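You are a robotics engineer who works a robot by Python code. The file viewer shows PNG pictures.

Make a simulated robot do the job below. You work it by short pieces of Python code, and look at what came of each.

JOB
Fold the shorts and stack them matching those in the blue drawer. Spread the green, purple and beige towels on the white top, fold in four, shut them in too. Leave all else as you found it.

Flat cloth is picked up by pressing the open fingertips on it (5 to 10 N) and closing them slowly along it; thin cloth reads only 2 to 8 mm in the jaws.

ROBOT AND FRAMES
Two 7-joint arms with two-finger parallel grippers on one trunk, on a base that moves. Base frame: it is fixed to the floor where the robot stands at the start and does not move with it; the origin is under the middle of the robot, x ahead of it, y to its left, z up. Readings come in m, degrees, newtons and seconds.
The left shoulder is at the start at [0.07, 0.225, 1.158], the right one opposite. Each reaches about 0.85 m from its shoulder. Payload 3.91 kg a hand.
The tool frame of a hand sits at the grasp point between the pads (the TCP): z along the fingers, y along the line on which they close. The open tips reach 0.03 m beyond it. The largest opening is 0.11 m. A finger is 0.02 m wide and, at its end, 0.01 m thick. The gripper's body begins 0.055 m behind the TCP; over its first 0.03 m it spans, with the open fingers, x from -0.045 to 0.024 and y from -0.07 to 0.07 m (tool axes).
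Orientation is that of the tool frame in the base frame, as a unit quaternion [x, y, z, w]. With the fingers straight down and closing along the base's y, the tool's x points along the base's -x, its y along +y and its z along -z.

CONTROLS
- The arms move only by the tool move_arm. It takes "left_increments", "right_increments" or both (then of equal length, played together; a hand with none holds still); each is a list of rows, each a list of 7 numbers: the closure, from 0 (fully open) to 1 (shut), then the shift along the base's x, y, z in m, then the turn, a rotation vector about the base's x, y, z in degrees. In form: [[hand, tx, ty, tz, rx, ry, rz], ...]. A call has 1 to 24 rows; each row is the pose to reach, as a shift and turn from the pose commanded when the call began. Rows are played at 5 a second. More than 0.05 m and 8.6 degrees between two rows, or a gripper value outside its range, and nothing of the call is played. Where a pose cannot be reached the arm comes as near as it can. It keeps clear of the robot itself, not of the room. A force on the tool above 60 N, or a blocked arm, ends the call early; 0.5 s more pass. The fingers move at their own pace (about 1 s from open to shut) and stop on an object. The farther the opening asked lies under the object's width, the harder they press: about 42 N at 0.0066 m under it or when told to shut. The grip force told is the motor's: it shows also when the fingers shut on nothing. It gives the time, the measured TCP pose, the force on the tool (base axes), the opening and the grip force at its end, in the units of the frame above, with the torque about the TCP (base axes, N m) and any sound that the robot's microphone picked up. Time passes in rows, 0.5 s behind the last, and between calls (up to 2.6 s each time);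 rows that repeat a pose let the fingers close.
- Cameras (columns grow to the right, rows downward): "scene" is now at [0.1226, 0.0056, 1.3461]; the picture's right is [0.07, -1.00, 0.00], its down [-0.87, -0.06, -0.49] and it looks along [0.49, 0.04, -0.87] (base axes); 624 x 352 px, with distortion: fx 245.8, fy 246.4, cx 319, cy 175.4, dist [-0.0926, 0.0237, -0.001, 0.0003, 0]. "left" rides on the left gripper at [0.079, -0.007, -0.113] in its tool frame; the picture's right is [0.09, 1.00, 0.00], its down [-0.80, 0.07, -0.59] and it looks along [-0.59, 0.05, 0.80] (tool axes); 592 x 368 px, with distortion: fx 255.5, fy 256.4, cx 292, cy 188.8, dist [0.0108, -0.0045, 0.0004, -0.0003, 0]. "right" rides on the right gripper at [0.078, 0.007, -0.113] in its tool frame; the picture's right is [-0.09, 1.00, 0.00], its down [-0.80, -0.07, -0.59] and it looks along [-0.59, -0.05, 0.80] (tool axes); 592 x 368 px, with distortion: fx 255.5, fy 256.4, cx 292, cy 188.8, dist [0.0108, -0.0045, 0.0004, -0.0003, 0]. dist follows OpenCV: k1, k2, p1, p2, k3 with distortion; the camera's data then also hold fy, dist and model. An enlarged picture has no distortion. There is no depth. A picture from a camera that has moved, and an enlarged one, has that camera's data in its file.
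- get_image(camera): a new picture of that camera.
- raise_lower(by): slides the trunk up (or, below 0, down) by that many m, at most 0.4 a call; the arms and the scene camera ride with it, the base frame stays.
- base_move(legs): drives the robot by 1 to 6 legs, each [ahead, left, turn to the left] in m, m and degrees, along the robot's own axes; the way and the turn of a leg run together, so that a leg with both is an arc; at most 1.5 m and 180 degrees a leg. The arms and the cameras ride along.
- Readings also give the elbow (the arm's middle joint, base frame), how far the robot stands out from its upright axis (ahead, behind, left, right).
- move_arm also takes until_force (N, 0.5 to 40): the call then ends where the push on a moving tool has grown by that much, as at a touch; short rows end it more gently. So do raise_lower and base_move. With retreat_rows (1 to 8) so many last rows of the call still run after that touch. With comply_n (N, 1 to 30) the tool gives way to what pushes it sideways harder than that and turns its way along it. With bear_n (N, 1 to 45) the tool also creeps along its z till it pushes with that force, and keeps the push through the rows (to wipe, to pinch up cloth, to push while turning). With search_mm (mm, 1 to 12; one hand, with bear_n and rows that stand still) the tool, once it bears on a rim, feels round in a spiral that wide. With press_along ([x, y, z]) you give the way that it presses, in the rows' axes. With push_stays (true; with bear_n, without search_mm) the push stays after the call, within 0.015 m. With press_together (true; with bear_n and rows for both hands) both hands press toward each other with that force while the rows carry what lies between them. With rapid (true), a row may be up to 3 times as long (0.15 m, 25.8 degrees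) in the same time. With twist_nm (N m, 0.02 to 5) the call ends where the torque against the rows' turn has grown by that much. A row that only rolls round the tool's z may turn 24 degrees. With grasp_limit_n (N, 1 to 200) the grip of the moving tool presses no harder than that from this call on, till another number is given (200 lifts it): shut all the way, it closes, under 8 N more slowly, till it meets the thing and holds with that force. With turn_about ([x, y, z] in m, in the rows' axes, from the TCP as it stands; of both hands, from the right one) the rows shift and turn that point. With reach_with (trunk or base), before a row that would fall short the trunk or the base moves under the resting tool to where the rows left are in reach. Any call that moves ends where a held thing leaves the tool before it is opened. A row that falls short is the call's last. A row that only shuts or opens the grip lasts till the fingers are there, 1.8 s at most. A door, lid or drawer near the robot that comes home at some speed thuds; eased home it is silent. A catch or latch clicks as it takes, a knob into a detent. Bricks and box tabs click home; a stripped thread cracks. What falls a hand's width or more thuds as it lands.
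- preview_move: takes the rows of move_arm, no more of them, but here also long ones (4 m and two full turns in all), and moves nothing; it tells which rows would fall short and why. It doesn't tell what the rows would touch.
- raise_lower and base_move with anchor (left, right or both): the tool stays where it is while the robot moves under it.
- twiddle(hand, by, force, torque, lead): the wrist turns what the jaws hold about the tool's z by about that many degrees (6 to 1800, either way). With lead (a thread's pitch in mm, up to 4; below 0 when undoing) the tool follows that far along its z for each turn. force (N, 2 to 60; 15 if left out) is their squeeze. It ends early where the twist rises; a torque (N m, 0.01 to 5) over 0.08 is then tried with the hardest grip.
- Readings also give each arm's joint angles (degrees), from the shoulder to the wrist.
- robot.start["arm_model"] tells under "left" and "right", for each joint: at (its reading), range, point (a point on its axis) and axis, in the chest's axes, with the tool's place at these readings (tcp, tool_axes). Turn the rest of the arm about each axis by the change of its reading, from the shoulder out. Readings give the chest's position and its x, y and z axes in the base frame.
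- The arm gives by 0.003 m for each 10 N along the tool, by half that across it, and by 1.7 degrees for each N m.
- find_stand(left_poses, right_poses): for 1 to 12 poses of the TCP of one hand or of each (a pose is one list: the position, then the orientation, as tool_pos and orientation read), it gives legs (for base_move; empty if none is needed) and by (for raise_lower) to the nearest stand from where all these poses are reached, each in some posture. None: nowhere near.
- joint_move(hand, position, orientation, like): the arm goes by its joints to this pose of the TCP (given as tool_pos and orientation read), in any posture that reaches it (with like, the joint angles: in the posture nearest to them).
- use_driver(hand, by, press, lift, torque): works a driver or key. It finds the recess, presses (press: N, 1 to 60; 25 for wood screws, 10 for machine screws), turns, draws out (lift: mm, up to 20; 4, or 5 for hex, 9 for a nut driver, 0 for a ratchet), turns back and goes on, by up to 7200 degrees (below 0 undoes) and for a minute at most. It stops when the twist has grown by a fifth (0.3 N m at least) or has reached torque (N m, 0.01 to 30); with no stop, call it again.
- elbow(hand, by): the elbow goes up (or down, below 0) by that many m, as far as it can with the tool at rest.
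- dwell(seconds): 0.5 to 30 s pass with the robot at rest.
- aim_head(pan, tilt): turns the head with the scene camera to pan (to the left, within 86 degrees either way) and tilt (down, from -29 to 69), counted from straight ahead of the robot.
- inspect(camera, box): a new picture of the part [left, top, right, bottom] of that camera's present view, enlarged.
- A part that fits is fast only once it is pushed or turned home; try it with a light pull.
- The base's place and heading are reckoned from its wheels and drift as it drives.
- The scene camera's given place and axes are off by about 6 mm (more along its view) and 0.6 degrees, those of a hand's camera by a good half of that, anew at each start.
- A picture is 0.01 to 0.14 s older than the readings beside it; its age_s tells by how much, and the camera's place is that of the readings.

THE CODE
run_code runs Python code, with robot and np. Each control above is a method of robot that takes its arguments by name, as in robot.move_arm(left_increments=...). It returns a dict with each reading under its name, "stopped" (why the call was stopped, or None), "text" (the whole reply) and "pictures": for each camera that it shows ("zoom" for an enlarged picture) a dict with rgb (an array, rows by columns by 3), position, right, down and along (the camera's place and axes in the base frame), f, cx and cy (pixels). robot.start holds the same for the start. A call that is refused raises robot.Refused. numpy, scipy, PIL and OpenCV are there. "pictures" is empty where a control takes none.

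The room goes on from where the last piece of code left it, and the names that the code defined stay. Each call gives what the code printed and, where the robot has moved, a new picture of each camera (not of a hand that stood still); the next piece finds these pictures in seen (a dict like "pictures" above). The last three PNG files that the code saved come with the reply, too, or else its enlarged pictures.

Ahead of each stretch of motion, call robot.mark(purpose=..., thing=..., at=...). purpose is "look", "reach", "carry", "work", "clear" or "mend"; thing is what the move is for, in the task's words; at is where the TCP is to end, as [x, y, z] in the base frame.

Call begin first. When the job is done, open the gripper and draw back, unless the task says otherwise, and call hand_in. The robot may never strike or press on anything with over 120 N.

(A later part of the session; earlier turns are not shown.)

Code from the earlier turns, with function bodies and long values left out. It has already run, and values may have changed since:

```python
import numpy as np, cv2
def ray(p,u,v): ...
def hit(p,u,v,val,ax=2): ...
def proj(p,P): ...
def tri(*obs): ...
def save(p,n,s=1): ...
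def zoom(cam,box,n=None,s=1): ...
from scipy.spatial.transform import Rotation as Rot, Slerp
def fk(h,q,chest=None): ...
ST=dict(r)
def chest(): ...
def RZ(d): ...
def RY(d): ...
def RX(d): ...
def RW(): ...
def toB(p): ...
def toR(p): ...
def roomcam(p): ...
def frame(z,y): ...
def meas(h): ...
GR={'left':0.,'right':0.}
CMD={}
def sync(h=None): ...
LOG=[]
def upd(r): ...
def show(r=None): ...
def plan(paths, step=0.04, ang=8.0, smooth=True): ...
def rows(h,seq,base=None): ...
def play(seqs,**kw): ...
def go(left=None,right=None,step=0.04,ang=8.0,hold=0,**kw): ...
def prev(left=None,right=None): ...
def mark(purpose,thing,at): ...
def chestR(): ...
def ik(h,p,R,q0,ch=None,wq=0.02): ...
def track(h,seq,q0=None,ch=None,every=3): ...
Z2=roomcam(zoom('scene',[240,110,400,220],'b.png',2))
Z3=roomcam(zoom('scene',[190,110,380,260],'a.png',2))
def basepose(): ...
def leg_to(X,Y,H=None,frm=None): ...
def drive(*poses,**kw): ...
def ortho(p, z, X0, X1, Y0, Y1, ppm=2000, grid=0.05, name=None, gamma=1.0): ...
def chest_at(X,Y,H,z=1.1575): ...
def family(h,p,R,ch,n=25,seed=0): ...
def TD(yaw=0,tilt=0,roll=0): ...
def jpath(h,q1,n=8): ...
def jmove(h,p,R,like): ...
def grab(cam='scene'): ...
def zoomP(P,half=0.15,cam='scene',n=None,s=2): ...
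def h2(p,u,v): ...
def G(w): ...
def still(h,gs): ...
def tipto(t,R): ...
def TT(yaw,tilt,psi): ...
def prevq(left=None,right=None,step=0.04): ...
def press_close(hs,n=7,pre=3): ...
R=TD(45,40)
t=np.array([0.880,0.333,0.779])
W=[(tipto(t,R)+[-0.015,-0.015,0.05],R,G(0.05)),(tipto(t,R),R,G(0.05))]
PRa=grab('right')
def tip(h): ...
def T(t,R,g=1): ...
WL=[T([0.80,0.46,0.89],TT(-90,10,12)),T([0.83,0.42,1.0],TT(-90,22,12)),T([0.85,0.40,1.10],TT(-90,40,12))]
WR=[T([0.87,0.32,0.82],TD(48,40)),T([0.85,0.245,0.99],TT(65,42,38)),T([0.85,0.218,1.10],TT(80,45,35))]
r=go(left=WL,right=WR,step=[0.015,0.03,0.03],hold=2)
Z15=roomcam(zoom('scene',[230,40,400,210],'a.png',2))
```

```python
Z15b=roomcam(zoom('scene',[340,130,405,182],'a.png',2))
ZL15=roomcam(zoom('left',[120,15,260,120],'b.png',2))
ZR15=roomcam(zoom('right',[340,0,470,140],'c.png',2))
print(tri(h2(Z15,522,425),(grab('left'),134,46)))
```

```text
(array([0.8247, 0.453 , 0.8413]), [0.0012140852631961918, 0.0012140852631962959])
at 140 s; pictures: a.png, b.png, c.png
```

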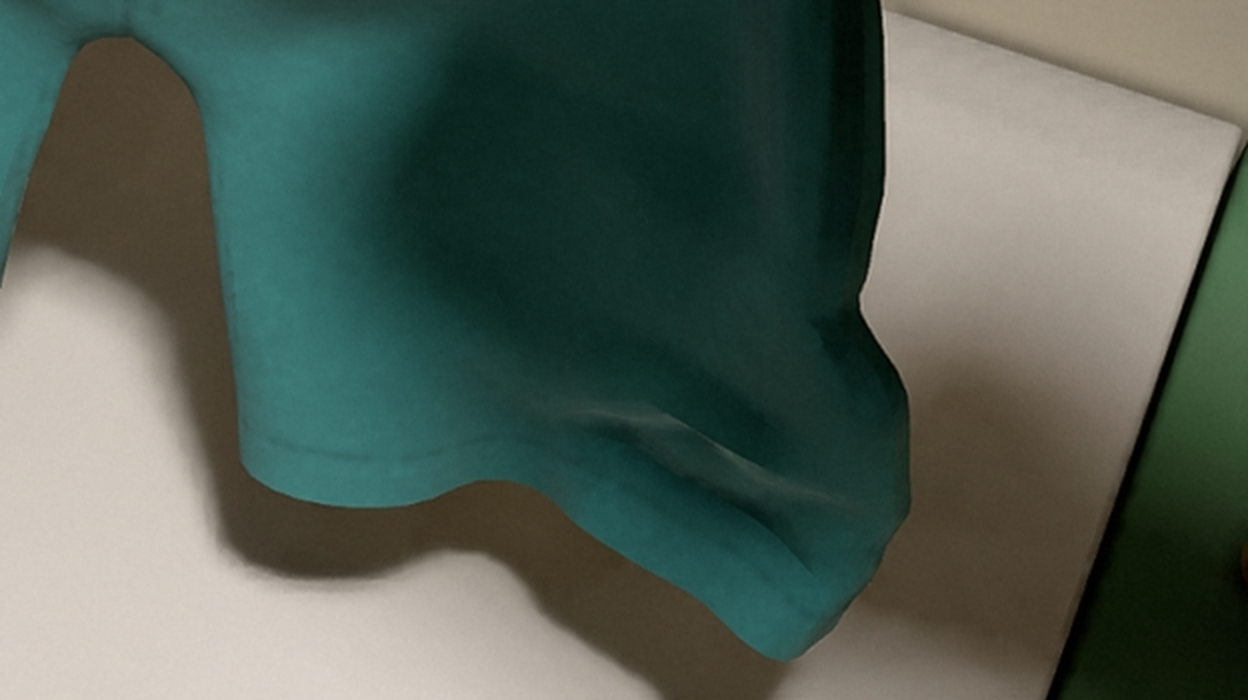

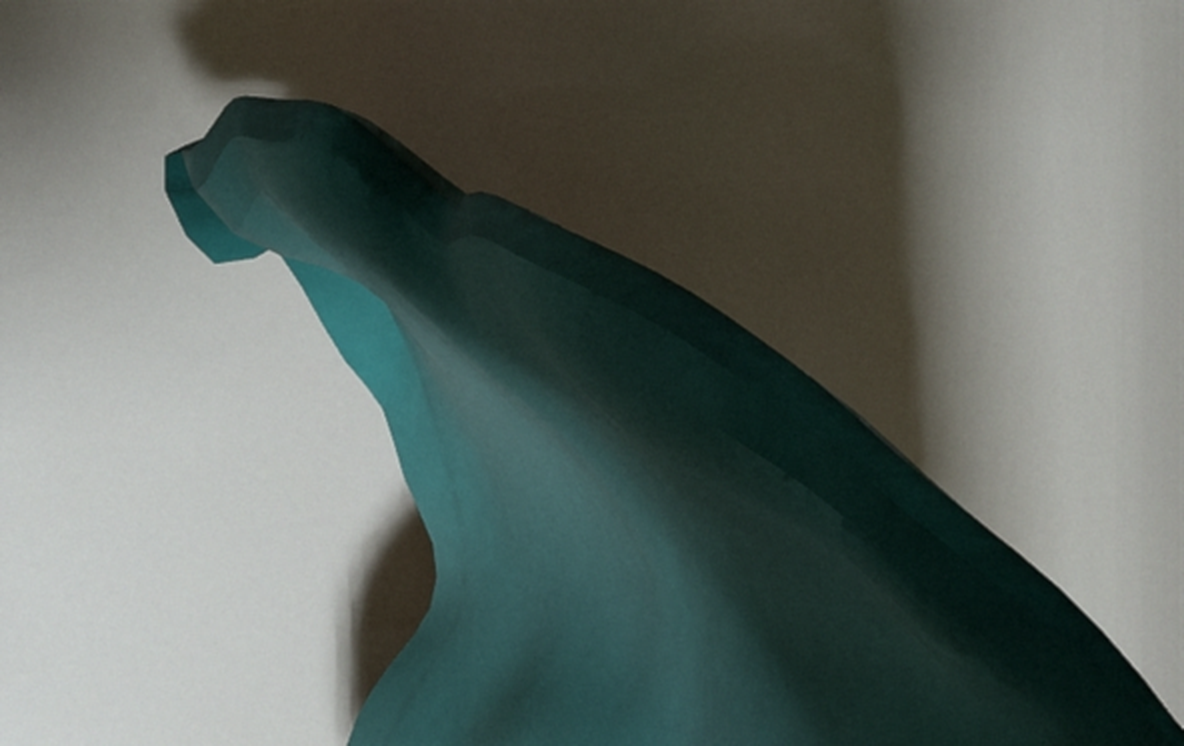

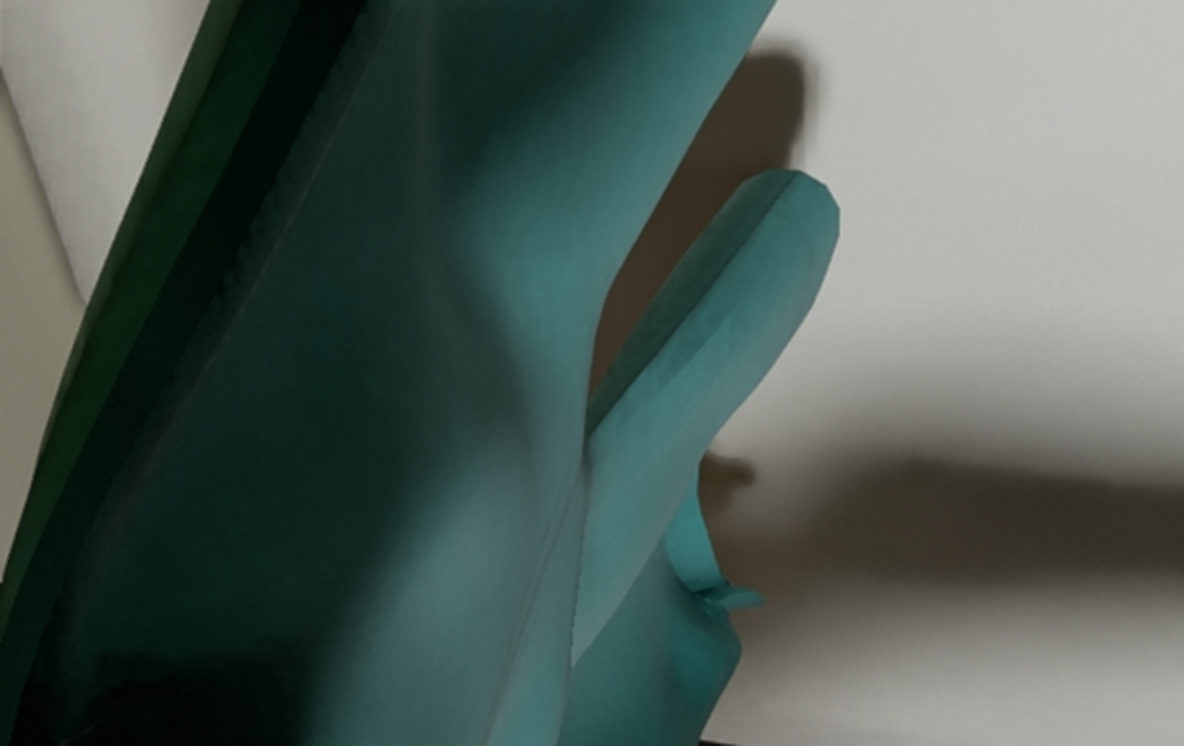

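```python
def layW(x0,tl,tr,yc=0.31):
    WL=[T([x0,yc+0.091,1.06],TT(-90,tl,15)),T([x0+0.02,yc+0.091,0.99],TT(-90,tl-5,15)),T([0.83,yc+0.092,0.80],TT(-90,12,10)),T([0.875,yc+0.092,0.775],TT(-90,15,10))]
    WR=[T([x0,yc-0.091,1.06],TT(80,tr,55)),T([x0+0.02,yc-0.091,0.99],TT(80,tr,55)),T([0.83,yc-0.092,0.80],TT(70,30,45)),T([0.875,yc-0.092,0.775],TT(65,30,42))]
    return WL,WR
for x0,tl,tr in ((0.58,25,35),(0.58,35,45),(0.60,30,40),(0.62,30,40)):
    WL,WR=layW(x0,tl,tr); print(x0,tl,tr,prevq(left=WL,right=WR))
WL,WR=layW(0.58,25,35)
s=plan({'left':WL,'right':WR})
for h in s: track(h,s[h],every=3)
```

```text
0.58 25 35 left hand would fall short: row 6, 7, 8 (row 6: joint 4, 6 at its end (1 is at the shoulder); short by 0.039 m and 2.0 degrees; another posture of the arm reaches the last pose; with reach_with the robot looks for a place from which the rows are in reach)
0.58 35 45 left hand would fall short: row 5, 6, 7, 8, 9 (row 5: joint 4, 5 at its end (1 is at the shoulder); short by 0.009 m and 0.0 degrees; another posture of the arm reaches the last pose; with reach_with the robot looks for a place from which the rows are in reach)
0.6 30 40 left hand would fall short: row 6, 7 (row 6: joint 4, 6 at its end (1 is at the shoulder); short by 0.04 m and 2.0 degrees; another posture of the arm reaches the last pose; with reach_with the robot looks for a place from which the rows are in reach)
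0.62 30 40 left hand would fall short: row 6 (row 6: joint 4, 6 at its end (1 is at the shoulder); short by 0.034 m and 2.0 degrees; another posture of the arm reaches the last pose; with reach_with the robot looks for a place from which the rows are in reach)
0 [0.79 0.4  1.12] [  21.   12.  -12.  119.   25. -102. -108.] err 0.1 0.0 el [0.43 0.41 1.02]
3 [0.68 0.4  1.1 ] [   6.   19.   -9.  138.   26. -113. -106.] err 0.1 0.0 el [0.35 0.43 1.01]
6 [0.57 0.4  1.08] [  -6.   33.  -12.  144.   49. -115. -116.] err 55.0 1.9 el [0.28 0.49 1.03]
9 [0.62 0.4  0.99] [  -4.   36.  -24.  135.   64. -110. -123.] err 0.2 0.1 el [0.29 0.5  1.04]
12 [0.71 0.4  0.92] [   6.   15.  -20.  108.   62. -100. -138.] err 0.2 0.1 el [0.35 0.41 1.  ]
15 [0.8  0.4  0.85] [  19.   -5.   -3.   78.   49.  -82. -143.] err 0.3 0.1 el [0.43 0.32 1.01]
17 [0.87 0.4  0.8 ] [  31.  -11.    9.   56.   35.  -66. -136.] err 0.4 0.0 el [0.49 0.3  1.04]
0 [0.79 0.21 1.12] [ 81.  25. -73. 106. -72. -36.  86.] err 0.1 0.1 el [ 0.66 -0.19  1.25]
3 [0.68 0.21 1.1 ] [ 80.  23. -74. 122. -83. -34. 109.] err 0.1 0.1 el [ 0.66 -0.18  1.24]
6 [0.57 0.2  1.08] [ 88.  16. -83. 135. -84. -30. 134.] err 0.2 0.1 el [ 0.67 -0.14  1.28]
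9 [0.62 0.21 0.99] [ 78.  24. -95. 124. -62. -41. 106.] err 0.3 0.2 el [ 0.66 -0.18  1.22]
12 [0.71 0.21 0.91] [  74.   25. -101.  105.  -45.  -35.   87.] err 0.1 0.1 el [ 0.65 -0.19  1.2 ]
15 [0.8  0.21 0.84] [  70.   18. -104.   80.  -36.  -25.   77.] err 0.2 0.0 el [ 0.65 -0.15  1.18]
17 [0.86 0.21 0.8 ] [  66.    9. -104.   57.  -32.  -16.   74.] err 0.3 0.1 el [ 0.64 -0.11  1.16]
at 141 s; pictures: scene
```

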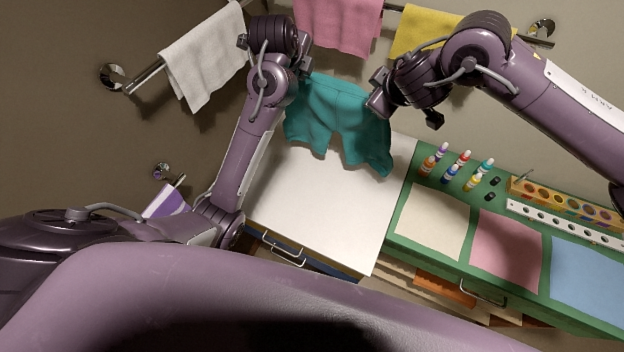

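```python
def emu(W,st):
    x,y,h=basepose(); Rr=RZ(h-st[2])
    return [(Rr@(np.array(p)-[st[0],st[1],0])+[x,y,0],Rr@R,g) for p,R,g in W]
def prevs(st,left=None,right=None):
    a={}
    for h,v in(('left',left),('right',right)):
        if v: a[h+'_increments']=rows(h,emu(v,st))
    t=robot.preview_move(**a)['text']; return t.replace('; with reach_with the robot looks for a place from which the rows are in reach','').replace('hand would fall short','')[:260]
def bearing(h,p,st):
    s=np.array([st[0],st[1],0])+RZ(st[2])@[0.07,0.225 if h=='left' else -0.225,0]; d=np.array(p)[:2]-s[:2]
    return np.degrees(np.arctan2(d[1],d[0])),np.linalg.norm(d)
def auto(h,t,yaw,st,tmin=0,r0=0.55):
    b,d=bearing(h,t,st); tilt=np.clip(np.degrees(np.arcsin(np.clip((d-r0)/0.22,0,0.8))),tmin,55)
    return TT(yaw,tilt,b)
for a,c,st in ((0,(0.74,0.33),(0.30,0.08,20)),(0,(0.74,0.36),(0.28,0.04,25)),(-20,(0.78,0.33),(0.32,0.08,20)),(-20,(0.78,0.33),(0.29,0.08,20)),(-30,(0.79,0.33),(0.30,0.08,20))):
    u=RZ(a)@[1,0,0]; v=RZ(a)@[0,1,0]; c=np.array([*c,0.775])
    WL=[];WR=[]
    for s,z in ((-1,0.1),(-1,0),(-0.6,0.1),(0,0.15),(0.6,0.1),(1,0.01)):
        tl=c-0.13*u+s*0.165*v+[0,0,z]; tr=c+0.135*u+s*0.1*v+[0,0,z*0.7]
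        WL.append(T(tl,auto('left',tl,a,st,10))); WR.append(T(tr,auto('right',tr,a+45,st,10)))
    print(a,c[:2],st,prevs(st,WL,WR))
```

```text
0 [0.74 0.33] (0.3, 0.08, 20) left : row 1, 2, 3, 4, 5, 6 (row 1: the arm would meet the robot's body; short by 0.228 m and 46.0 degrees; another posture of the arm reaches the last pose)
0 [0.74 0.36] (0.28, 0.04, 25) left : row 1, 2, 3, 4, 5 (row 1: the arm would meet the robot's body; short by 0.176 m and 37.0 degrees; another posture of the arm reaches the last pose)
right : row 6 (row 6: the arm is stretched; short by 0.017 m and 2.0 degrees; the last pose is in reach w
-20 [0.78 0.33] (0.32, 0.08, 20) left : row 1, 2, 3, 4 (row 1: the arm would meet the robot's body; short by 0.143 m and 24.0 degrees; another posture of the arm reaches the last pose)
-20 [0.78 0.33] (0.29, 0.08, 20) left : row 1, 2, 3, 4 (row 1: the arm would meet the robot's body; short by 0.131 m and 23.0 degrees; another posture of the arm reaches the last pose)
-30 [0.79 0.33] (0.3, 0.08, 20) every row is in reach
at 141 s; pictures: scene
```

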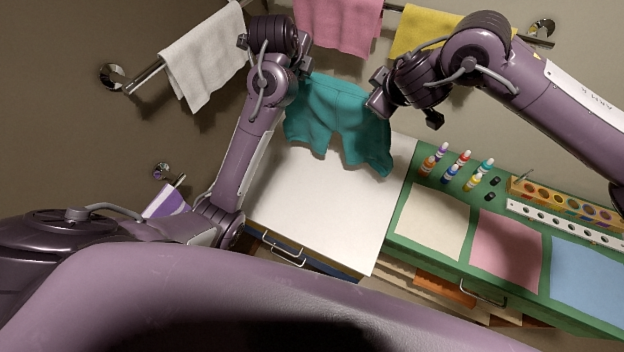

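```python
print('shelf foot',hit(Z3,1000/2,460/2,0.0),hit(Z2,912/2,636/2,0.0))
for a,c,st,tl0,psi in ((0,(0.74,0.34),(0.30,0.08,15),40,-90),(0,(0.74,0.34),(0.30,0.08,15),40,-60),(0,(0.74,0.34),(0.30,0.10,10),45,-90),(-10,(0.76,0.35),(0.30,0.08,15),35,-90),(-10,(0.76,0.35),(0.30,0.08,15),35,-50),(-15,(0.77,0.35),(0.30,0.06,20),25,-50),(-15,(0.77,0.35),(0.30,0.04,25),15,-20)):
    u=RZ(a)@[1,0,0]; v=RZ(a)@[0,1,0]; c=np.array([*c,0.775])
    WL=[];WR=[]
    for s,z in ((-1,0.1),(-1,0),(-0.6,0.1),(0,0.15),(0.6,0.1),(1,0.01)):
        tl=c-0.13*u+s*0.165*v+[0,0,z]; tr=c+0.135*u+s*0.1*v+[0,0,z*0.7]
        WL.append(T(tl,TT(a-90,tl0*(1-s)/2,psi))); WR.append(T(tr,auto('right',tr,a+45,st,10,0.52)))
    print(a,c[:2],st,tl0,psi,prevs(st,WL,WR))
    x,y,h=st
    q=np.array(ST['left_joint angles'])
    for w in WL[:2]: q,e,ea,P=ik('left',w[0],w[1],q,chest_at(x,y,h,1.287),0.1)
    print('    ',q.round(0),P[3].round(2))
```

```text
shelf foot [0.7235 0.0348 0.    ] [0.7204 0.0368 0.    ]
0 [0.74 0.34] (0.3, 0.08, 15) 40 -90 left : row 1, 2, 3, 4, 5 (row 1: the arm would meet the robot's body; short by 0.099 m and 16.0 degrees; another posture of the arm reaches the last pose)
right : row 6 (row 6: the arm would meet the robot's body; short by 0.004 m and 0.0 degrees; the last pos
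     [  -7.  -23.   -4.   92.   70. -106. -172.] [0.32 0.2  1.01]
0 [0.74 0.34] (0.3, 0.08, 15) 40 -60 left : row 1, 2, 3 (row 1: the arm would meet the robot's body; short by 0.088 m and 10.0 degrees; another posture of the arm reaches the last pose)
right : row 6 (row 6: the arm would meet the robot's body; short by 0.004 m and 0.0 degrees; the last pose is i
     [ -15.  -23.  -11.  104.   71.  -97. -172.] [0.29 0.18 1.02]
0 [0.74 0.34] (0.3, 0.1, 10) 45 -90 left : row 1, 2, 3, 4, 5 (row 1: the arm would meet the robot's body; short by 0.124 m and 21.0 degrees; another posture of the arm reaches the last pose)
right : row 6 (row 6: the arm would meet the robot's body; short by 0.012 m and 0.0 degrees; the last pos
     [  -8.  -23.    0.   93.   70. -111. -172.] [0.33 0.21 1.01]
-10 [0.76 0.35] (0.3, 0.08, 15) 35 -90 left : row 1, 2, 3, 4, 5 (row 1: the arm would meet the robot's body; short by 0.076 m and 11.0 degrees; another posture of the arm reaches the last pose)
right : row 6 (row 6: the arm is stretched; short by 0.011 m and 0.0 degrees; the last pose is in reach w
     [ -11.  -23.   -1.   99.   53. -103. -170.] [0.31 0.19 1.01]
-10 [0.76 0.35] (0.3, 0.08, 15) 35 -50 left : row 1, 2, 3 (row 1: the arm would meet the robot's body; short by 0.083 m and 9.0 degrees; another posture of the arm reaches the last pose)
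right : row 6 (row 6: the arm is stretched; short by 0.011 m and 0.0 degrees; the last pose is in reach with the
     [ -22.  -23.  -12.  111.   57.  -87. -172.] [0.26 0.18 1.02]
-15 [0.77 0.35] (0.3, 0.06, 20) 25 -50 left : row 2, 3 (row 2: the arm would meet the robot's body; short by 0.1 m and 0.0 degrees; another posture of the arm reaches the last pose)
right : row 6 (row 6: the arm would meet the robot's body; short by 0.003 m and 0.0 degrees; the last pose is in reac
     [ -28.  -23.    1.  112.  -21.  -77. -117.] [0.22 0.15 1.03]
-15 [0.77 0.35] (0.3, 0.04, 25) 15 -20 every row is in reach
     [ -20.    1.  -27.  110.   15.  -77. -120.] [0.19 0.23 1.  ]
at 141 s; pictures: scene
```

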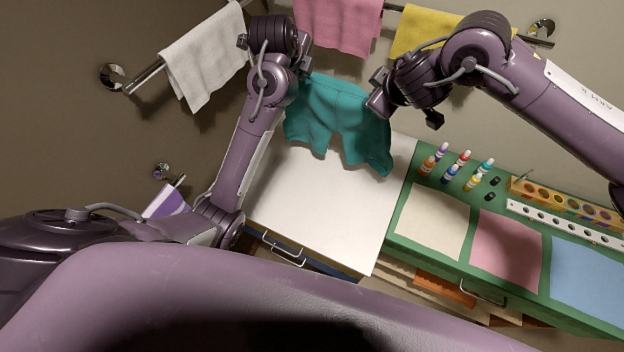

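```python
a=-12; u=RZ(a)@[1,0,0]; v=RZ(a)@[0,1,0]; cS=np.array([0.765,0.30,0.])
endc=cS+0.135*u
stB=(0.32,-0.02,25); stA=(0.32-0.153*u[0],-0.02-0.153*u[1],25)
def pair(s,z,tl,tr):
    m=endc+s*u+[0,0,z]
    return T(m+0.091*v,TT(a-90,tl,25)),T(m-0.091*v,TT(a+80,tr,50))
P0=pair(-0.32,1.06,30,40); P1=pair(-0.26,0.99,28,35); P2=pair(-0.18,0.83,22,25); P3=pair(-0.027,0.83,22,25); P4=pair(0,0.775,22,22)
print(stA,P0[0][0],P0[1][0])
print(prevs(stA,[P0[0],P1[0],P2[0]],[P0[1],P1[1],P2[1]]))
WL=emu([P0[0],P1[0],P2[0]],stA)+emu([P4[0]],stB); WR=emu([P0[1],P1[1],P2[1]],stA)+emu([P4[1]],stB)
print(prevq(left=WL,right=WR)); print(WL[0][0],WR[0][0])
s=plan({'left':WL,'right':WR})
for h in s: track(h,s[h],every=3)
```

```text
(np.float64(0.17034341708772777), np.float64(0.011810488695117177), 25) [0.5894 0.4211 1.086 ] [0.5527 0.2347 1.083 ]
every row is in reach
every row is in reach
[0.7933 0.3638 1.086 ] [0.7018 0.1972 1.083 ]
0 [0.82 0.39 1.11] [  24.    8.  -11.  113.   22.  -99. -114.] err 0.0 0.0 el [0.45 0.39 1.02]
3 [0.79 0.36 1.09] [  21.    6.  -11.  115.   15. -105. -129.] err 0.0 0.0 el [0.43 0.37 1.01]
6 [0.85 0.33 1.  ] [  23.    2.  -15.   97.   15.  -92. -127.] err 0.1 0.0 el [0.44 0.35 1.02]
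9 [0.9  0.31 0.9 ] [  27.   -4.  -14.   73.   13.  -77. -125.] err 0.2 0.0 el [0.47 0.33 1.03]
12 [0.94 0.28 0.8 ] [  41.  -10.  -11.   35.    9.  -56. -121.] err 0.7 0.1 el [0.53 0.31 1.08]
0 [0.8  0.2  1.11] [ 80.  25. -73. 106. -73. -39.  92.] err 0.2 0.1 el [ 0.66 -0.19  1.24]
3 [0.7  0.2  1.08] [ 84.  21. -82. 119. -84. -40. 139.] err 0.5 0.3 el [ 0.67 -0.16  1.26]
6 [0.76 0.17 1.  ] [ 77.  29. -87. 109. -66. -38. 116.] err 0.2 0.1 el [ 0.65 -0.21  1.23]
9 [0.81 0.14 0.9 ] [ 71.  28. -94.  92. -52. -32.  99.] err 0.1 0.0 el [ 0.64 -0.2   1.2 ]
12 [0.85 0.12 0.8 ] [ 66.  20. -98.  67. -43. -21.  86.] err 0.2 0.1 el [ 0.64 -0.16  1.17]
at 141 s; pictures: scene
```

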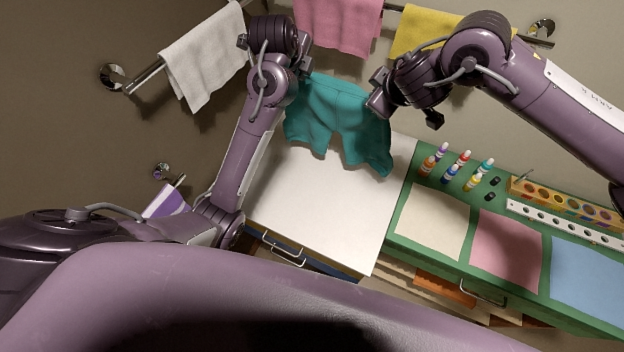

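```python
mark('carry','shorts',(P0[0][0]+P0[1][0])/2)
r=go(left=[WL[0]],right=[WR[0]],step=0.03)
r=drive(stA); show(r)
print(np.linalg.norm(tip('left')-tip('right')))
```

```text
left p [0.5826 0.4245 1.0841] z [ 0.45  0.21 -0.87] y [ 0.88 -0.25  0.4 ] F [2.5, 0.7, 0.9] w 0.0095 gf 34.0 q [19.6, 5.5, -10.4, 116.0, 14.0, -105.1, -129.4] el [0.23 0.32 1.01]
right p [0.5492 0.2357 1.0824] z [ 0.41  0.5  -0.77] y [-0.89  0.42 -0.2 ] F [1.3, 2.2, 3.6] w 0.0027 gf 41.9 q [94.1, 20.4, -91.0, 121.4, -77.4, -35.3, 144.6] el [ 0.63 -0.12  1.31]
t 145.5 base [0.1677 0.0076] 25.8 chest z 1.2894 [0.58, 0.26, 0.31, 0.37]
0.18358723238886673
at 146 s; pictures: scene, right, left
```

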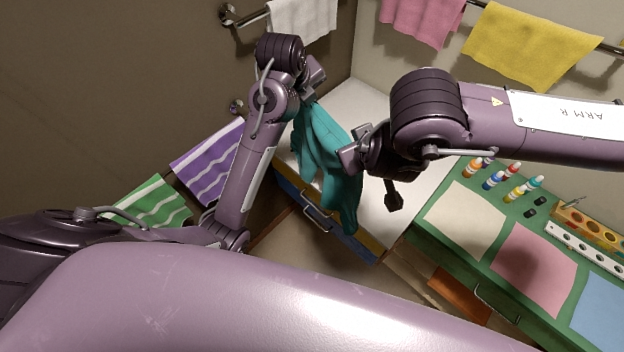

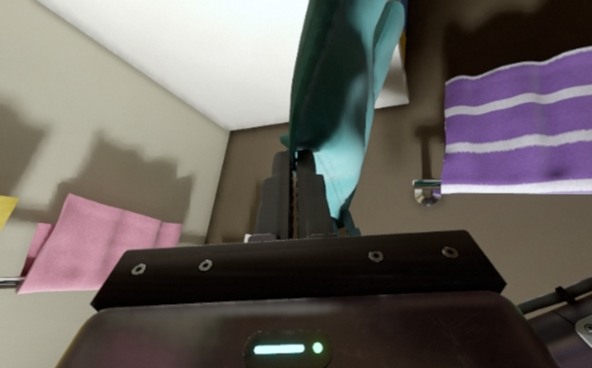

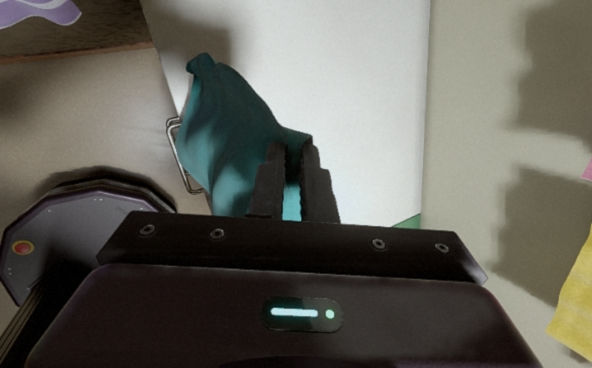

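```python
mark('work','shorts',(P4[0][0]+P4[1][0])/2)
r=go(left=[P1[0],P2[0]],right=[P1[1],P2[1]],step=0.025); show(r)
if not r['stopped']:
    x,y,h=basepose()
    r=drive((x+0.153*u[0],y+0.153*u[1],h))
    r=go(left=[P4[0]],right=[P4[1]],step=0.015); show(r)
    Z16=zoomP([0.75,0.30,0.77],0.2,n='a.png')
```

```text
> left joints allow a turn about the tool's z of: [200.0, -30.0]
  > right joints allow a turn about the tool's z of: [200.0, -300.0]
left p [0.7312 0.394  0.8566] z [ 0.34  0.16 -0.93] y [ 0.92 -0.24  0.3 ] F [1.2, 1.0, 1.0] w 0.0095 gf 34.3 q [32.4, -7.0, -13.4, 57.9, 11.3, -68.9, -123.8] el [0.31 0.28 1.05]
right p [0.6956 0.2113 0.8564] z [ 0.28  0.32 -0.91] y [-0.91  0.4  -0.14] F [1.4, 1.0, 2.5] w 0.0027 gf 41.5 q [76.8, 24.0, -107.8, 82.9, -43.5, -22.9, 100.3] el [ 0.62 -0.14  1.22]
t 148.9 base [0.1678 0.0076] 25.8 chest z 1.2896 [0.71, 0.26, 0.29, 0.41]
  > left joints allow a turn about the tool's z of: [130.0, -30.0]
  > right joints allow a turn about the tool's z of: [200.0, -290.0]
left p [0.9055 0.356  0.803 ] z [ 0.34  0.16 -0.93] y [ 0.92 -0.23  0.3 ] F [1.5, -0.6, 1.5] w 0.0095 gf 34.1 q [41.4, -9.9, -12.2, 34.8, 8.4, -55.1, -119.9] el [0.5  0.25 1.08]
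right p [0.8703 0.1744 0.803 ] z [ 0.24  0.29 -0.93] y [-0.91  0.39 -0.12] F [1.2, -1.4, 1.3] w 0.0027 gf 41.1 q [71.6, 19.5, -108.9, 68.9, -39.9, -16.7, 93.6] el [ 0.76 -0.15  1.19]
t 152.4 base [ 0.3182 -0.0202] 25.6 chest z 1.2896 [0.73, 0.26, 0.29, 0.39]
at 152 s; pictures: scene, right, left, a.png
```

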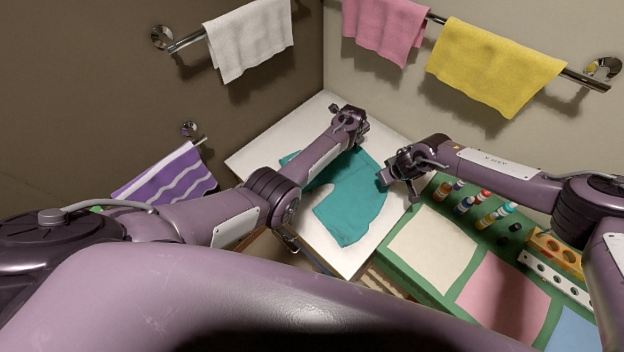

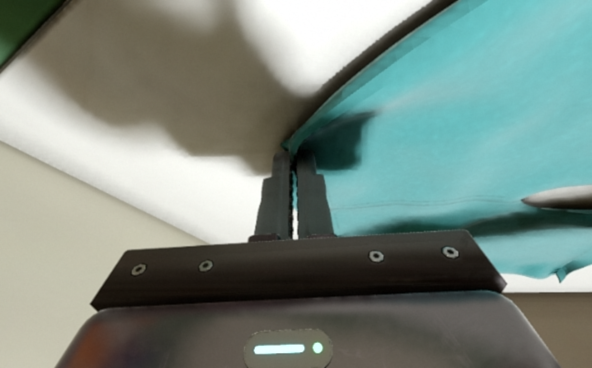

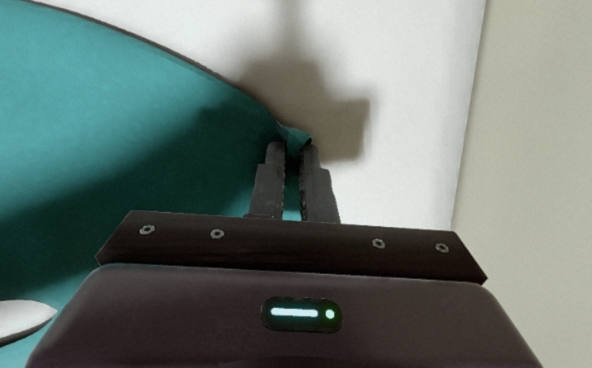

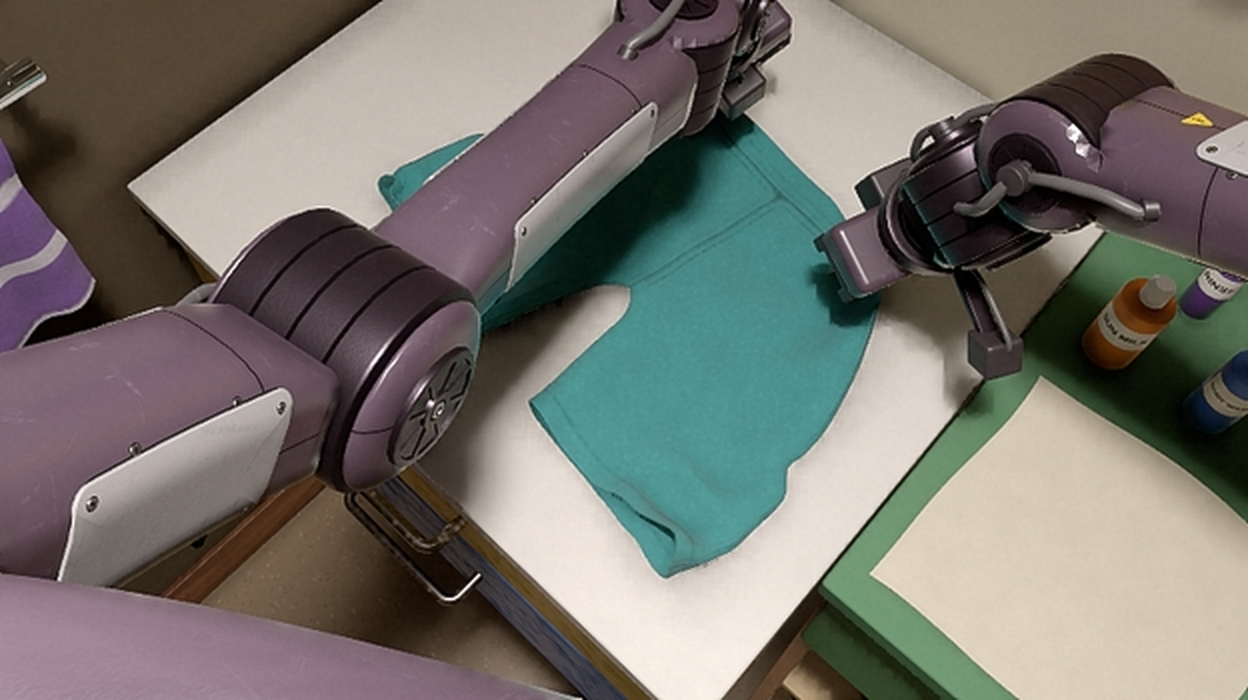

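```python
tl=tip('left'); Rl=CMD['left'][1]
mark('clear','shorts',[0.58,0.38,0.92])
r=go(left=[(None,None,G(0.03))])
W=[T(tl+0.03*u+[0,0,-0.002],Rl,G(0.03)),T(tl+0.03*u+[0,0,0.04],Rl,G(0.035)),T([0.57,0.37,0.89],TT(a-60,12,15),G(0.045))]
print(prevq(left=W))
r=go(left=W,step=[0.012,0.03,0.045]); show(r)
Z17=zoomP([0.76,0.30,0.77],0.2,n='a.png')
_=ortho(Z17,0.766,0.53,0.99,0.06,0.56,2000,name='b.png')
```

```text
left hand would fall short: row 1 (row 1: the arm is stretched; short by 0.006 m and 0.0 degrees; another posture of the arm reaches the last pose; with reach_with the robot looks for a place from which the rows are in reach)
OFF left 0.3835 32.1
  > left hand out of reach, approached as far as the arm can: row 3 (row 3: the arm is stretched; short by 0.013 m and 0.0 degrees)
  > left joints allow a turn about the tool's z of: [80.0, -290.0]
left p [0.9283 0.351  0.8011] z [ 0.34  0.16 -0.93] y [ 0.93 -0.23  0.3 ] F [1.1, 0.1, -0.7] w 0.0305 gf 0.0 q [54.5, -11.3, -16.6, 12.7, 0.1, -46.5, -107.8] el [0.54 0.26 1.14]
right p [0.8708 0.1745 0.8029] z [ 0.24  0.29 -0.93] y [-0.91  0.39 -0.12] F [1.2, 0.0, 3.1] w 0.0027 gf 41.4 q [71.7, 19.5, -108.9, 69.0, -40.0, -16.7, 93.7] el [ 0.76 -0.15  1.19]
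t 155.1 base [ 0.3182 -0.0202] 25.6 chest z 1.289 [0.75, 0.26, 0.29, 0.39]
at 155 s; pictures: scene, left, a.png, b.png
```

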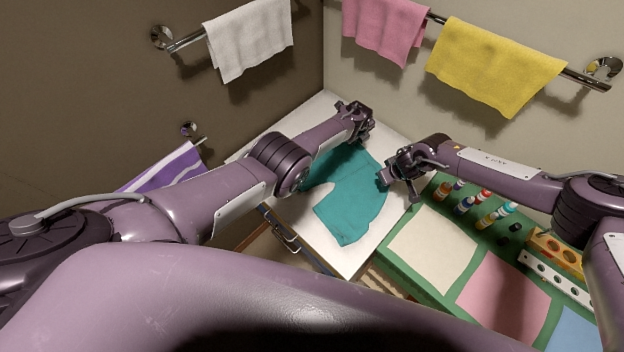

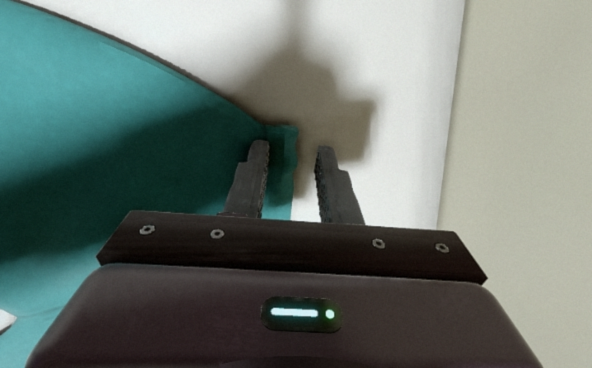

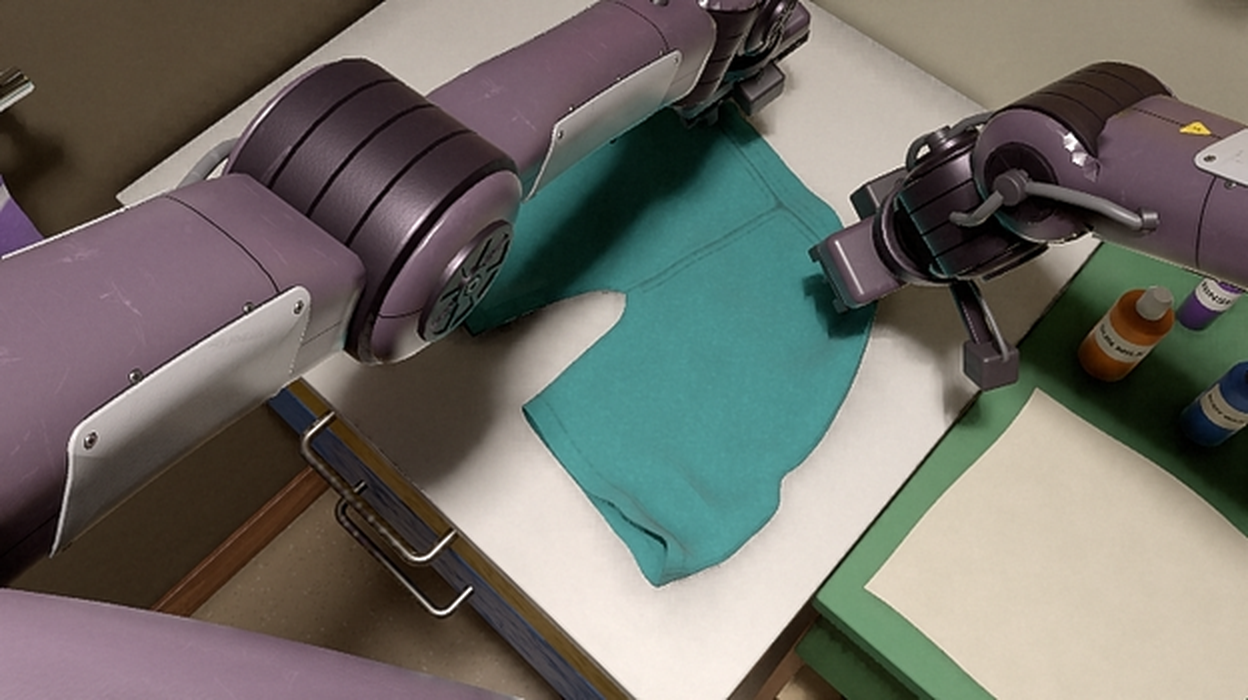

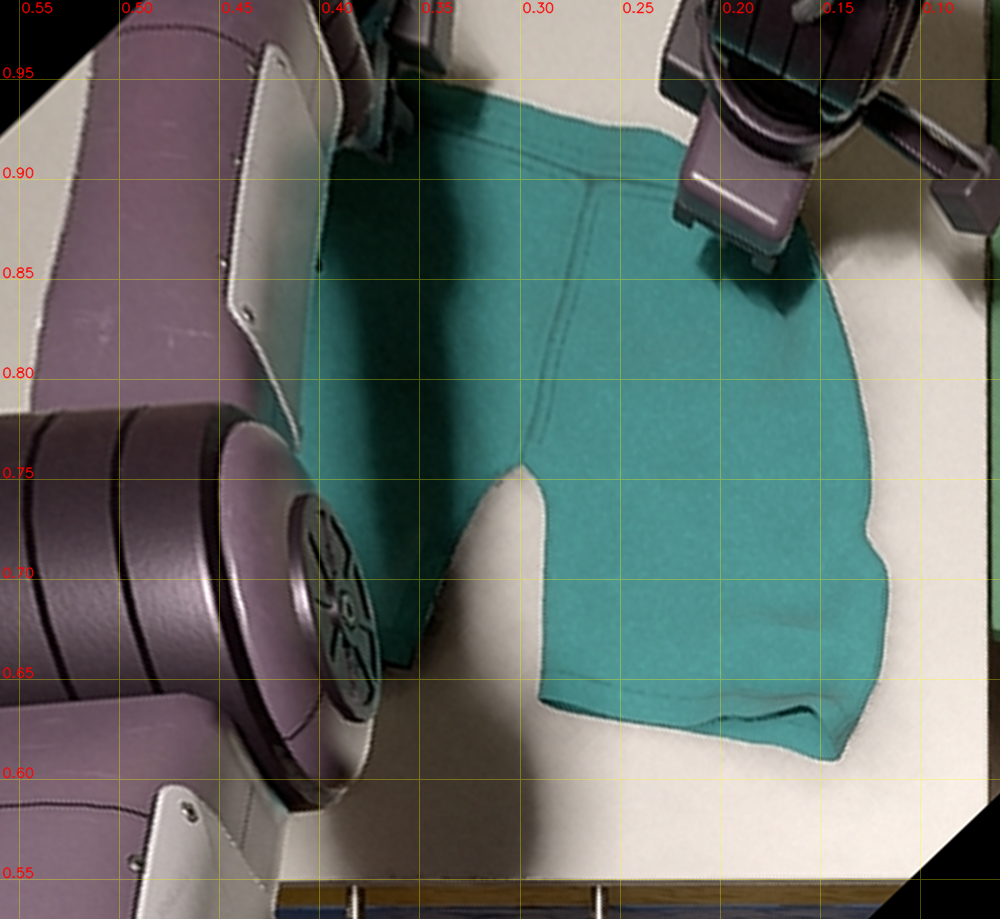

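```python
def play(seqs,**kw):
    hs=list(seqs); N=len(seqs[hs[0]]); nch=int(np.ceil(N/24)); sz=int(np.ceil(N/nch))
    for i in range(0,N,sz):
        r=upd(robot.move_arm(**{h+'_increments':rows(h,seqs[h][i:i+sz]) for h in hs},**kw)); LOG.append(r)
        bad=False
        for h in hs:
            p,R,g=seqs[h][i:i+sz][-1]; GR[h]=g; pm,Rm=meas(h)
            e=np.linalg.norm(pm-p); ea=np.degrees(Rot.from_matrix(Rm@R.T).magnitude())
            if r['stopped'] or any(k in kw for k in('bear_n','comply_n')): sync(h)
            else: CMD[h]=(p,R)
            if (e>0.008 or ea>3) and not kw:
                print('OFF',h,round(e,4),round(ea,1)); bad=True; sync(h)
        if 'out of reach' in r['text']: bad=True
        if r['stopped'] or bad: r['bad']=True; break
    return r
class Short(Exception): pass
def gop(left=None,right=None,**kw):
    t=prevq(left,right)
    if 'every row' not in t: raise Short(t)
    r=go(left,right,**kw)
    if r.get('bad'): show(r); raise Short('stopped')
    return r
sync('left'); GR['left']=G(0.03)
tl=tip('left')
r=gop(left=[T(tl+[-0.005,0,0.04],Rl,G(0.035)),T([0.57,0.35,0.89],TT(a-60,12,15),G(0.045))],step=[0.03,0.045]); show(r)
Z17=zoomP([0.76,0.30,0.77],0.2,n='a.png')
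_=ortho(Z17,0.766,0.53,0.99,0.06,0.56,2000,name='b.png')
```

```text
> left joints allow a turn about the tool's z of: [70.0, -80.0]
left p [0.5618 0.3483 0.9206] z [ 0.2   0.05 -0.98] y [0.93 0.3  0.21] F [1.5, -0.1, 0.8] w 0.0445 gf 0.1 q [-18.6, -0.9, 0.0, 129.3, 9.8, -98.9, -107.6] el [0.22 0.17 1.  ]
right p [0.8703 0.1749 0.803 ] z [ 0.24  0.29 -0.93] y [-0.91  0.39 -0.12] F [2.8, 1.2, 4.0] w 0.0027 gf 41.7 q [71.6, 19.2, -108.9, 68.2, -39.9, -16.4, 93.5] el [ 0.76 -0.15  1.19]
t 158.7 base [ 0.3182 -0.0202] 25.6 chest z 1.2898 [0.62, 0.26, 0.34, 0.38]
at 159 s; pictures: scene, left, a.png, b.png
```

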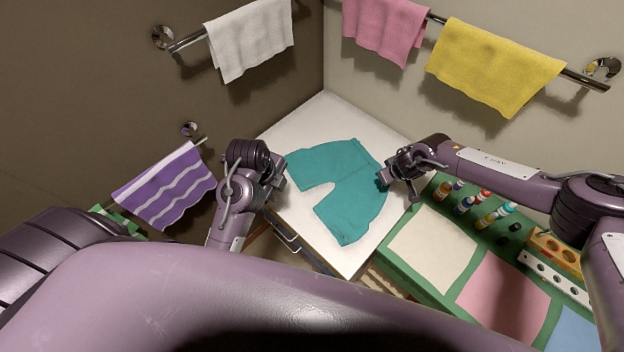

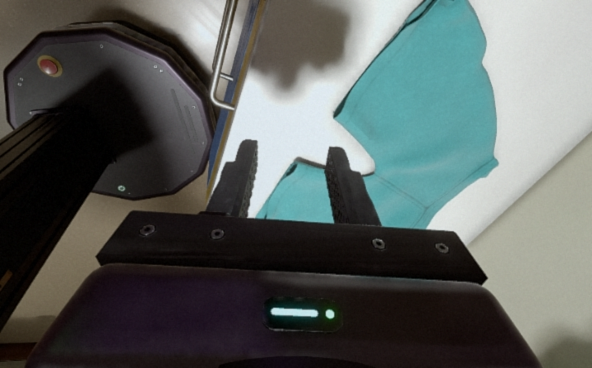

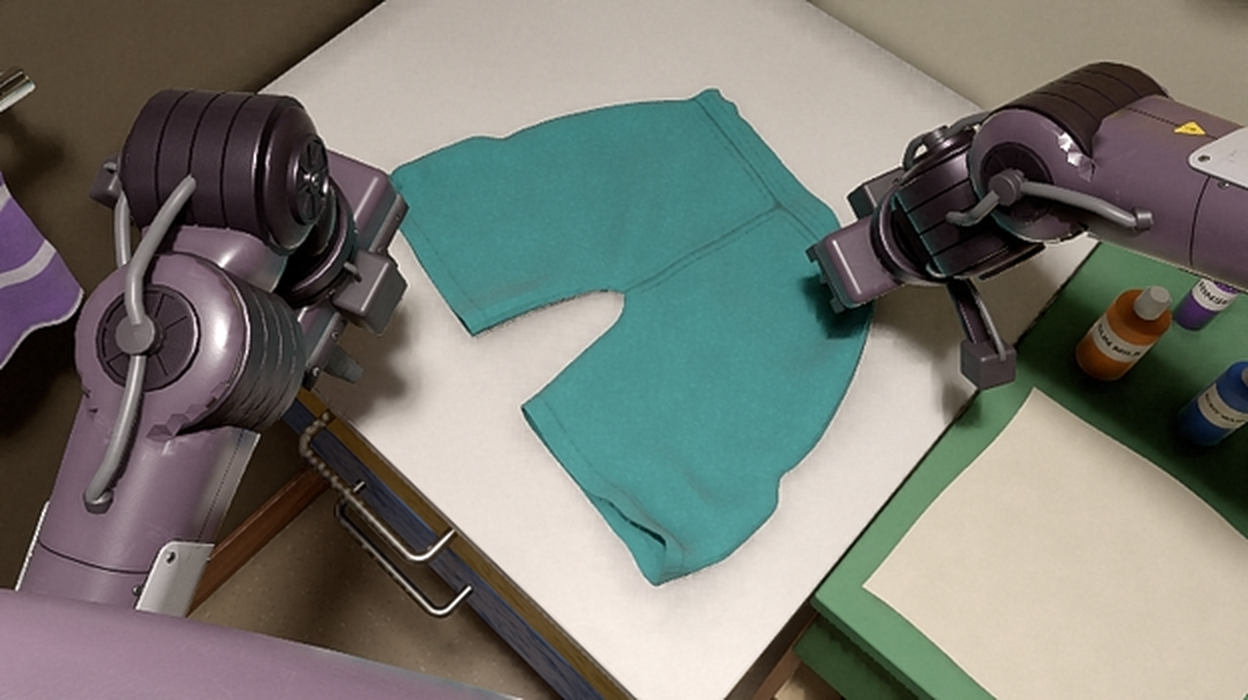

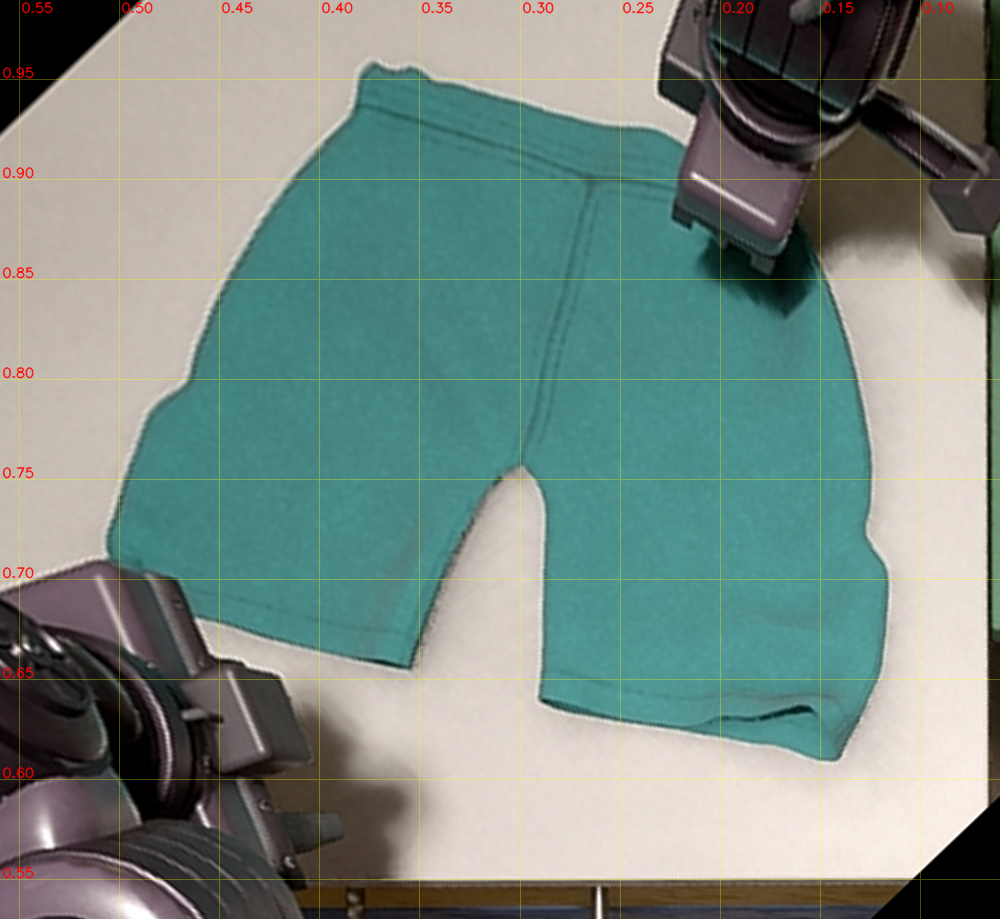

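```python
a=-13.75; u=RZ(a)@[1,0,0]; v=RZ(a)@[0,1,0]; O=np.array([0.896,0.263,0]); EZ=np.array([0,0,1.])
def uv(du,dv,z): return O+du*u+dv*v+z*EZ
def touv(p): return (p-O)@u,(p-O)@v
st=basepose()
print(touv(tip('right')))
tH=uv(-0.232,-0.176,0.774)
RH=TT(a,10,a)
def foldW(tl,tr,RL0,tiltR=38,n=6):
    dl=touv(tl); dr=touv(tr); WL=[];WR=[]
    for k in range(1,n+1):
        f=k/n; th=np.pi*f
        zl=0.768+0.95*abs(dl[1])*np.sin(th)+0.012*f; zr=0.774+0.9*abs(dr[1])*np.sin(th)+0.008*f
        WL.append(T(uv(dl[0],dl[1]*np.cos(th),zl),TT(a,10+8*np.sin(th),a+45*f)))
        WR.append(T(uv(dr[0],dr[1]*np.cos(th),zr),TT(68-88*f,22+(tiltR-22)*min(1,1.5*f),50)))
    return WL,WR
WA=[T(tH+[0,0,0.05],RH,G(0.045)),T(tH,RH,G(0.045))]
print(tH,prevq(left=WA))
for tr in (35,42):
    WL,WR=foldW(tH,tip('right'),RH,tr)
    print(prevq(left=WA+WL,right=[(None,None,1)]*2+WR))
s=plan({'left':WA+WL,'right':[(None,None,1)]*2+WR})
for h in s: track(h,s[h],every=4)
```

```text
(np.float64(0.0016758503034444592), np.float64(-0.08203205279445286))
[0.6288 0.1472 0.774 ] every row is in reach
left hand would fall short: row 13 (row 13: the arm would meet the robot's body; short by 0.027 m and 1.0 degrees; another posture of the arm reaches the last pose; with reach_with the robot looks for a place from which the rows are in reach)
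left hand would fall short: row 13 (row 13: the arm would meet the robot's body; short by 0.027 m and 1.0 degrees; another posture of the arm reaches the last pose; with reach_with the robot looks for a place from which the rows are in reach)
0 [0.57 0.32 0.91] [-18.   3.  -7. 128.  13. -98. -95.] err 0.2 0.2 el [0.21 0.19 1.  ]
4 [0.6  0.21 0.88] [-12.  11. -32. 120.  26. -94. -51.] err 0.2 0.1 el [0.22 0.23 1.  ]
8 [0.62 0.15 0.81] [-11.   5. -40. 106.  33. -83. -33.] err 0.1 0.1 el [0.24 0.21 0.99]
12 [0.64 0.23 0.94] [ -4.  13. -34. 125.  33. -99. -35.] err 0.1 0.0 el [0.26 0.26 0.99]
16 [0.68 0.38 0.96] [   5.    4.  -10.  112.   30. -101.  -58.] err 0.1 0.1 el [0.32 0.25 0.99]
20 [0.7  0.48 0.85] [ 16.  -1.   5.  82.  23. -85. -67.] err 0.1 0.0 el [0.38 0.25 1.01]
21 [0.71 0.49 0.81] [ 19.  -1.   7.  72.  21. -80. -67.] err 0.2 0.0 el [0.39 0.26 1.01]
0 [0.87 0.17 0.8 ] [  71.   19. -109.   67.  -40.  -16.   93.] err 0.0 0.0 el [ 0.76 -0.15  1.19]
4 [0.87 0.17 0.8 ] [  71.   19. -109.   67.  -40.  -16.   93.] err 0.0 0.0 el [ 0.76 -0.15  1.19]
8 [0.87 0.18 0.81] [  71.   19. -108.   68.  -40.  -17.   95.] err 0.0 0.0 el [ 0.76 -0.15  1.19]
12 [0.88 0.21 0.86] [ 70.  23. -98.  76. -38. -26. 116.] err 0.0 0.0 el [ 0.76 -0.17  1.19]
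16 [0.89 0.28 0.87] [ 63.  15. -90.  65. -28. -29. 129.] err 0.1 0.0 el [ 0.74 -0.13  1.16]
20 [0.9  0.32 0.82] [ 55.   0. -82.  40. -19. -24. 139.] err 0.2 0.0 el [ 0.7  -0.07  1.12]
21 [0.9  0.33 0.8 ] [ 54.  -4. -80.  32. -17. -21. 141.] err 0.4 0.0 el [ 0.68 -0.05  1.12]
at 159 s; pictures: scene
```

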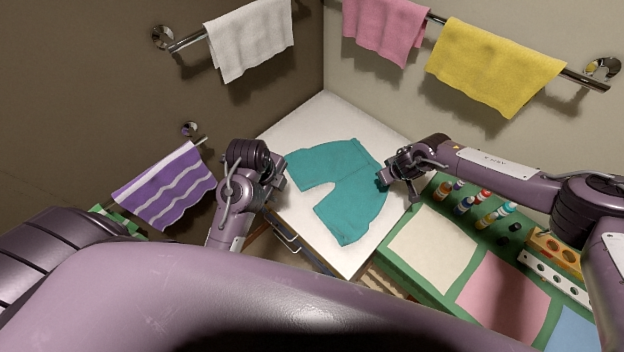

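```python
mark('reach','shorts',WA[-1][0])
r=gop(left=WA,step=[0.04,0.02]); show(r)
save(grab('left'),'a.png',2)
```

```text
> left joints allow a turn about the tool's z of: [320.0, -80.0]
left p [0.6215 0.1479 0.8043] z [ 0.17 -0.04 -0.98] y [0.24 0.97 0.  ] F [-0.1, 0.1, 1.7] w 0.0445 gf 0.0 q [-12.0, 5.2, -39.4, 106.1, 28.8, -82.3, -29.3] el [0.24 0.2  0.99]
right p [0.8706 0.1744 0.803 ] z [ 0.24  0.29 -0.93] y [-0.91  0.39 -0.12] F [2.7, 0.7, 3.1] w 0.0027 gf 41.3 q [71.6, 19.2, -108.9, 68.2, -39.9, -16.4, 93.5] el [ 0.76 -0.15  1.19]
t 161.1 base [ 0.3182 -0.0202] 25.6 chest z 1.2898 [0.62, 0.26, 0.31, 0.38]
at 161 s; pictures: scene, left, a.png
```

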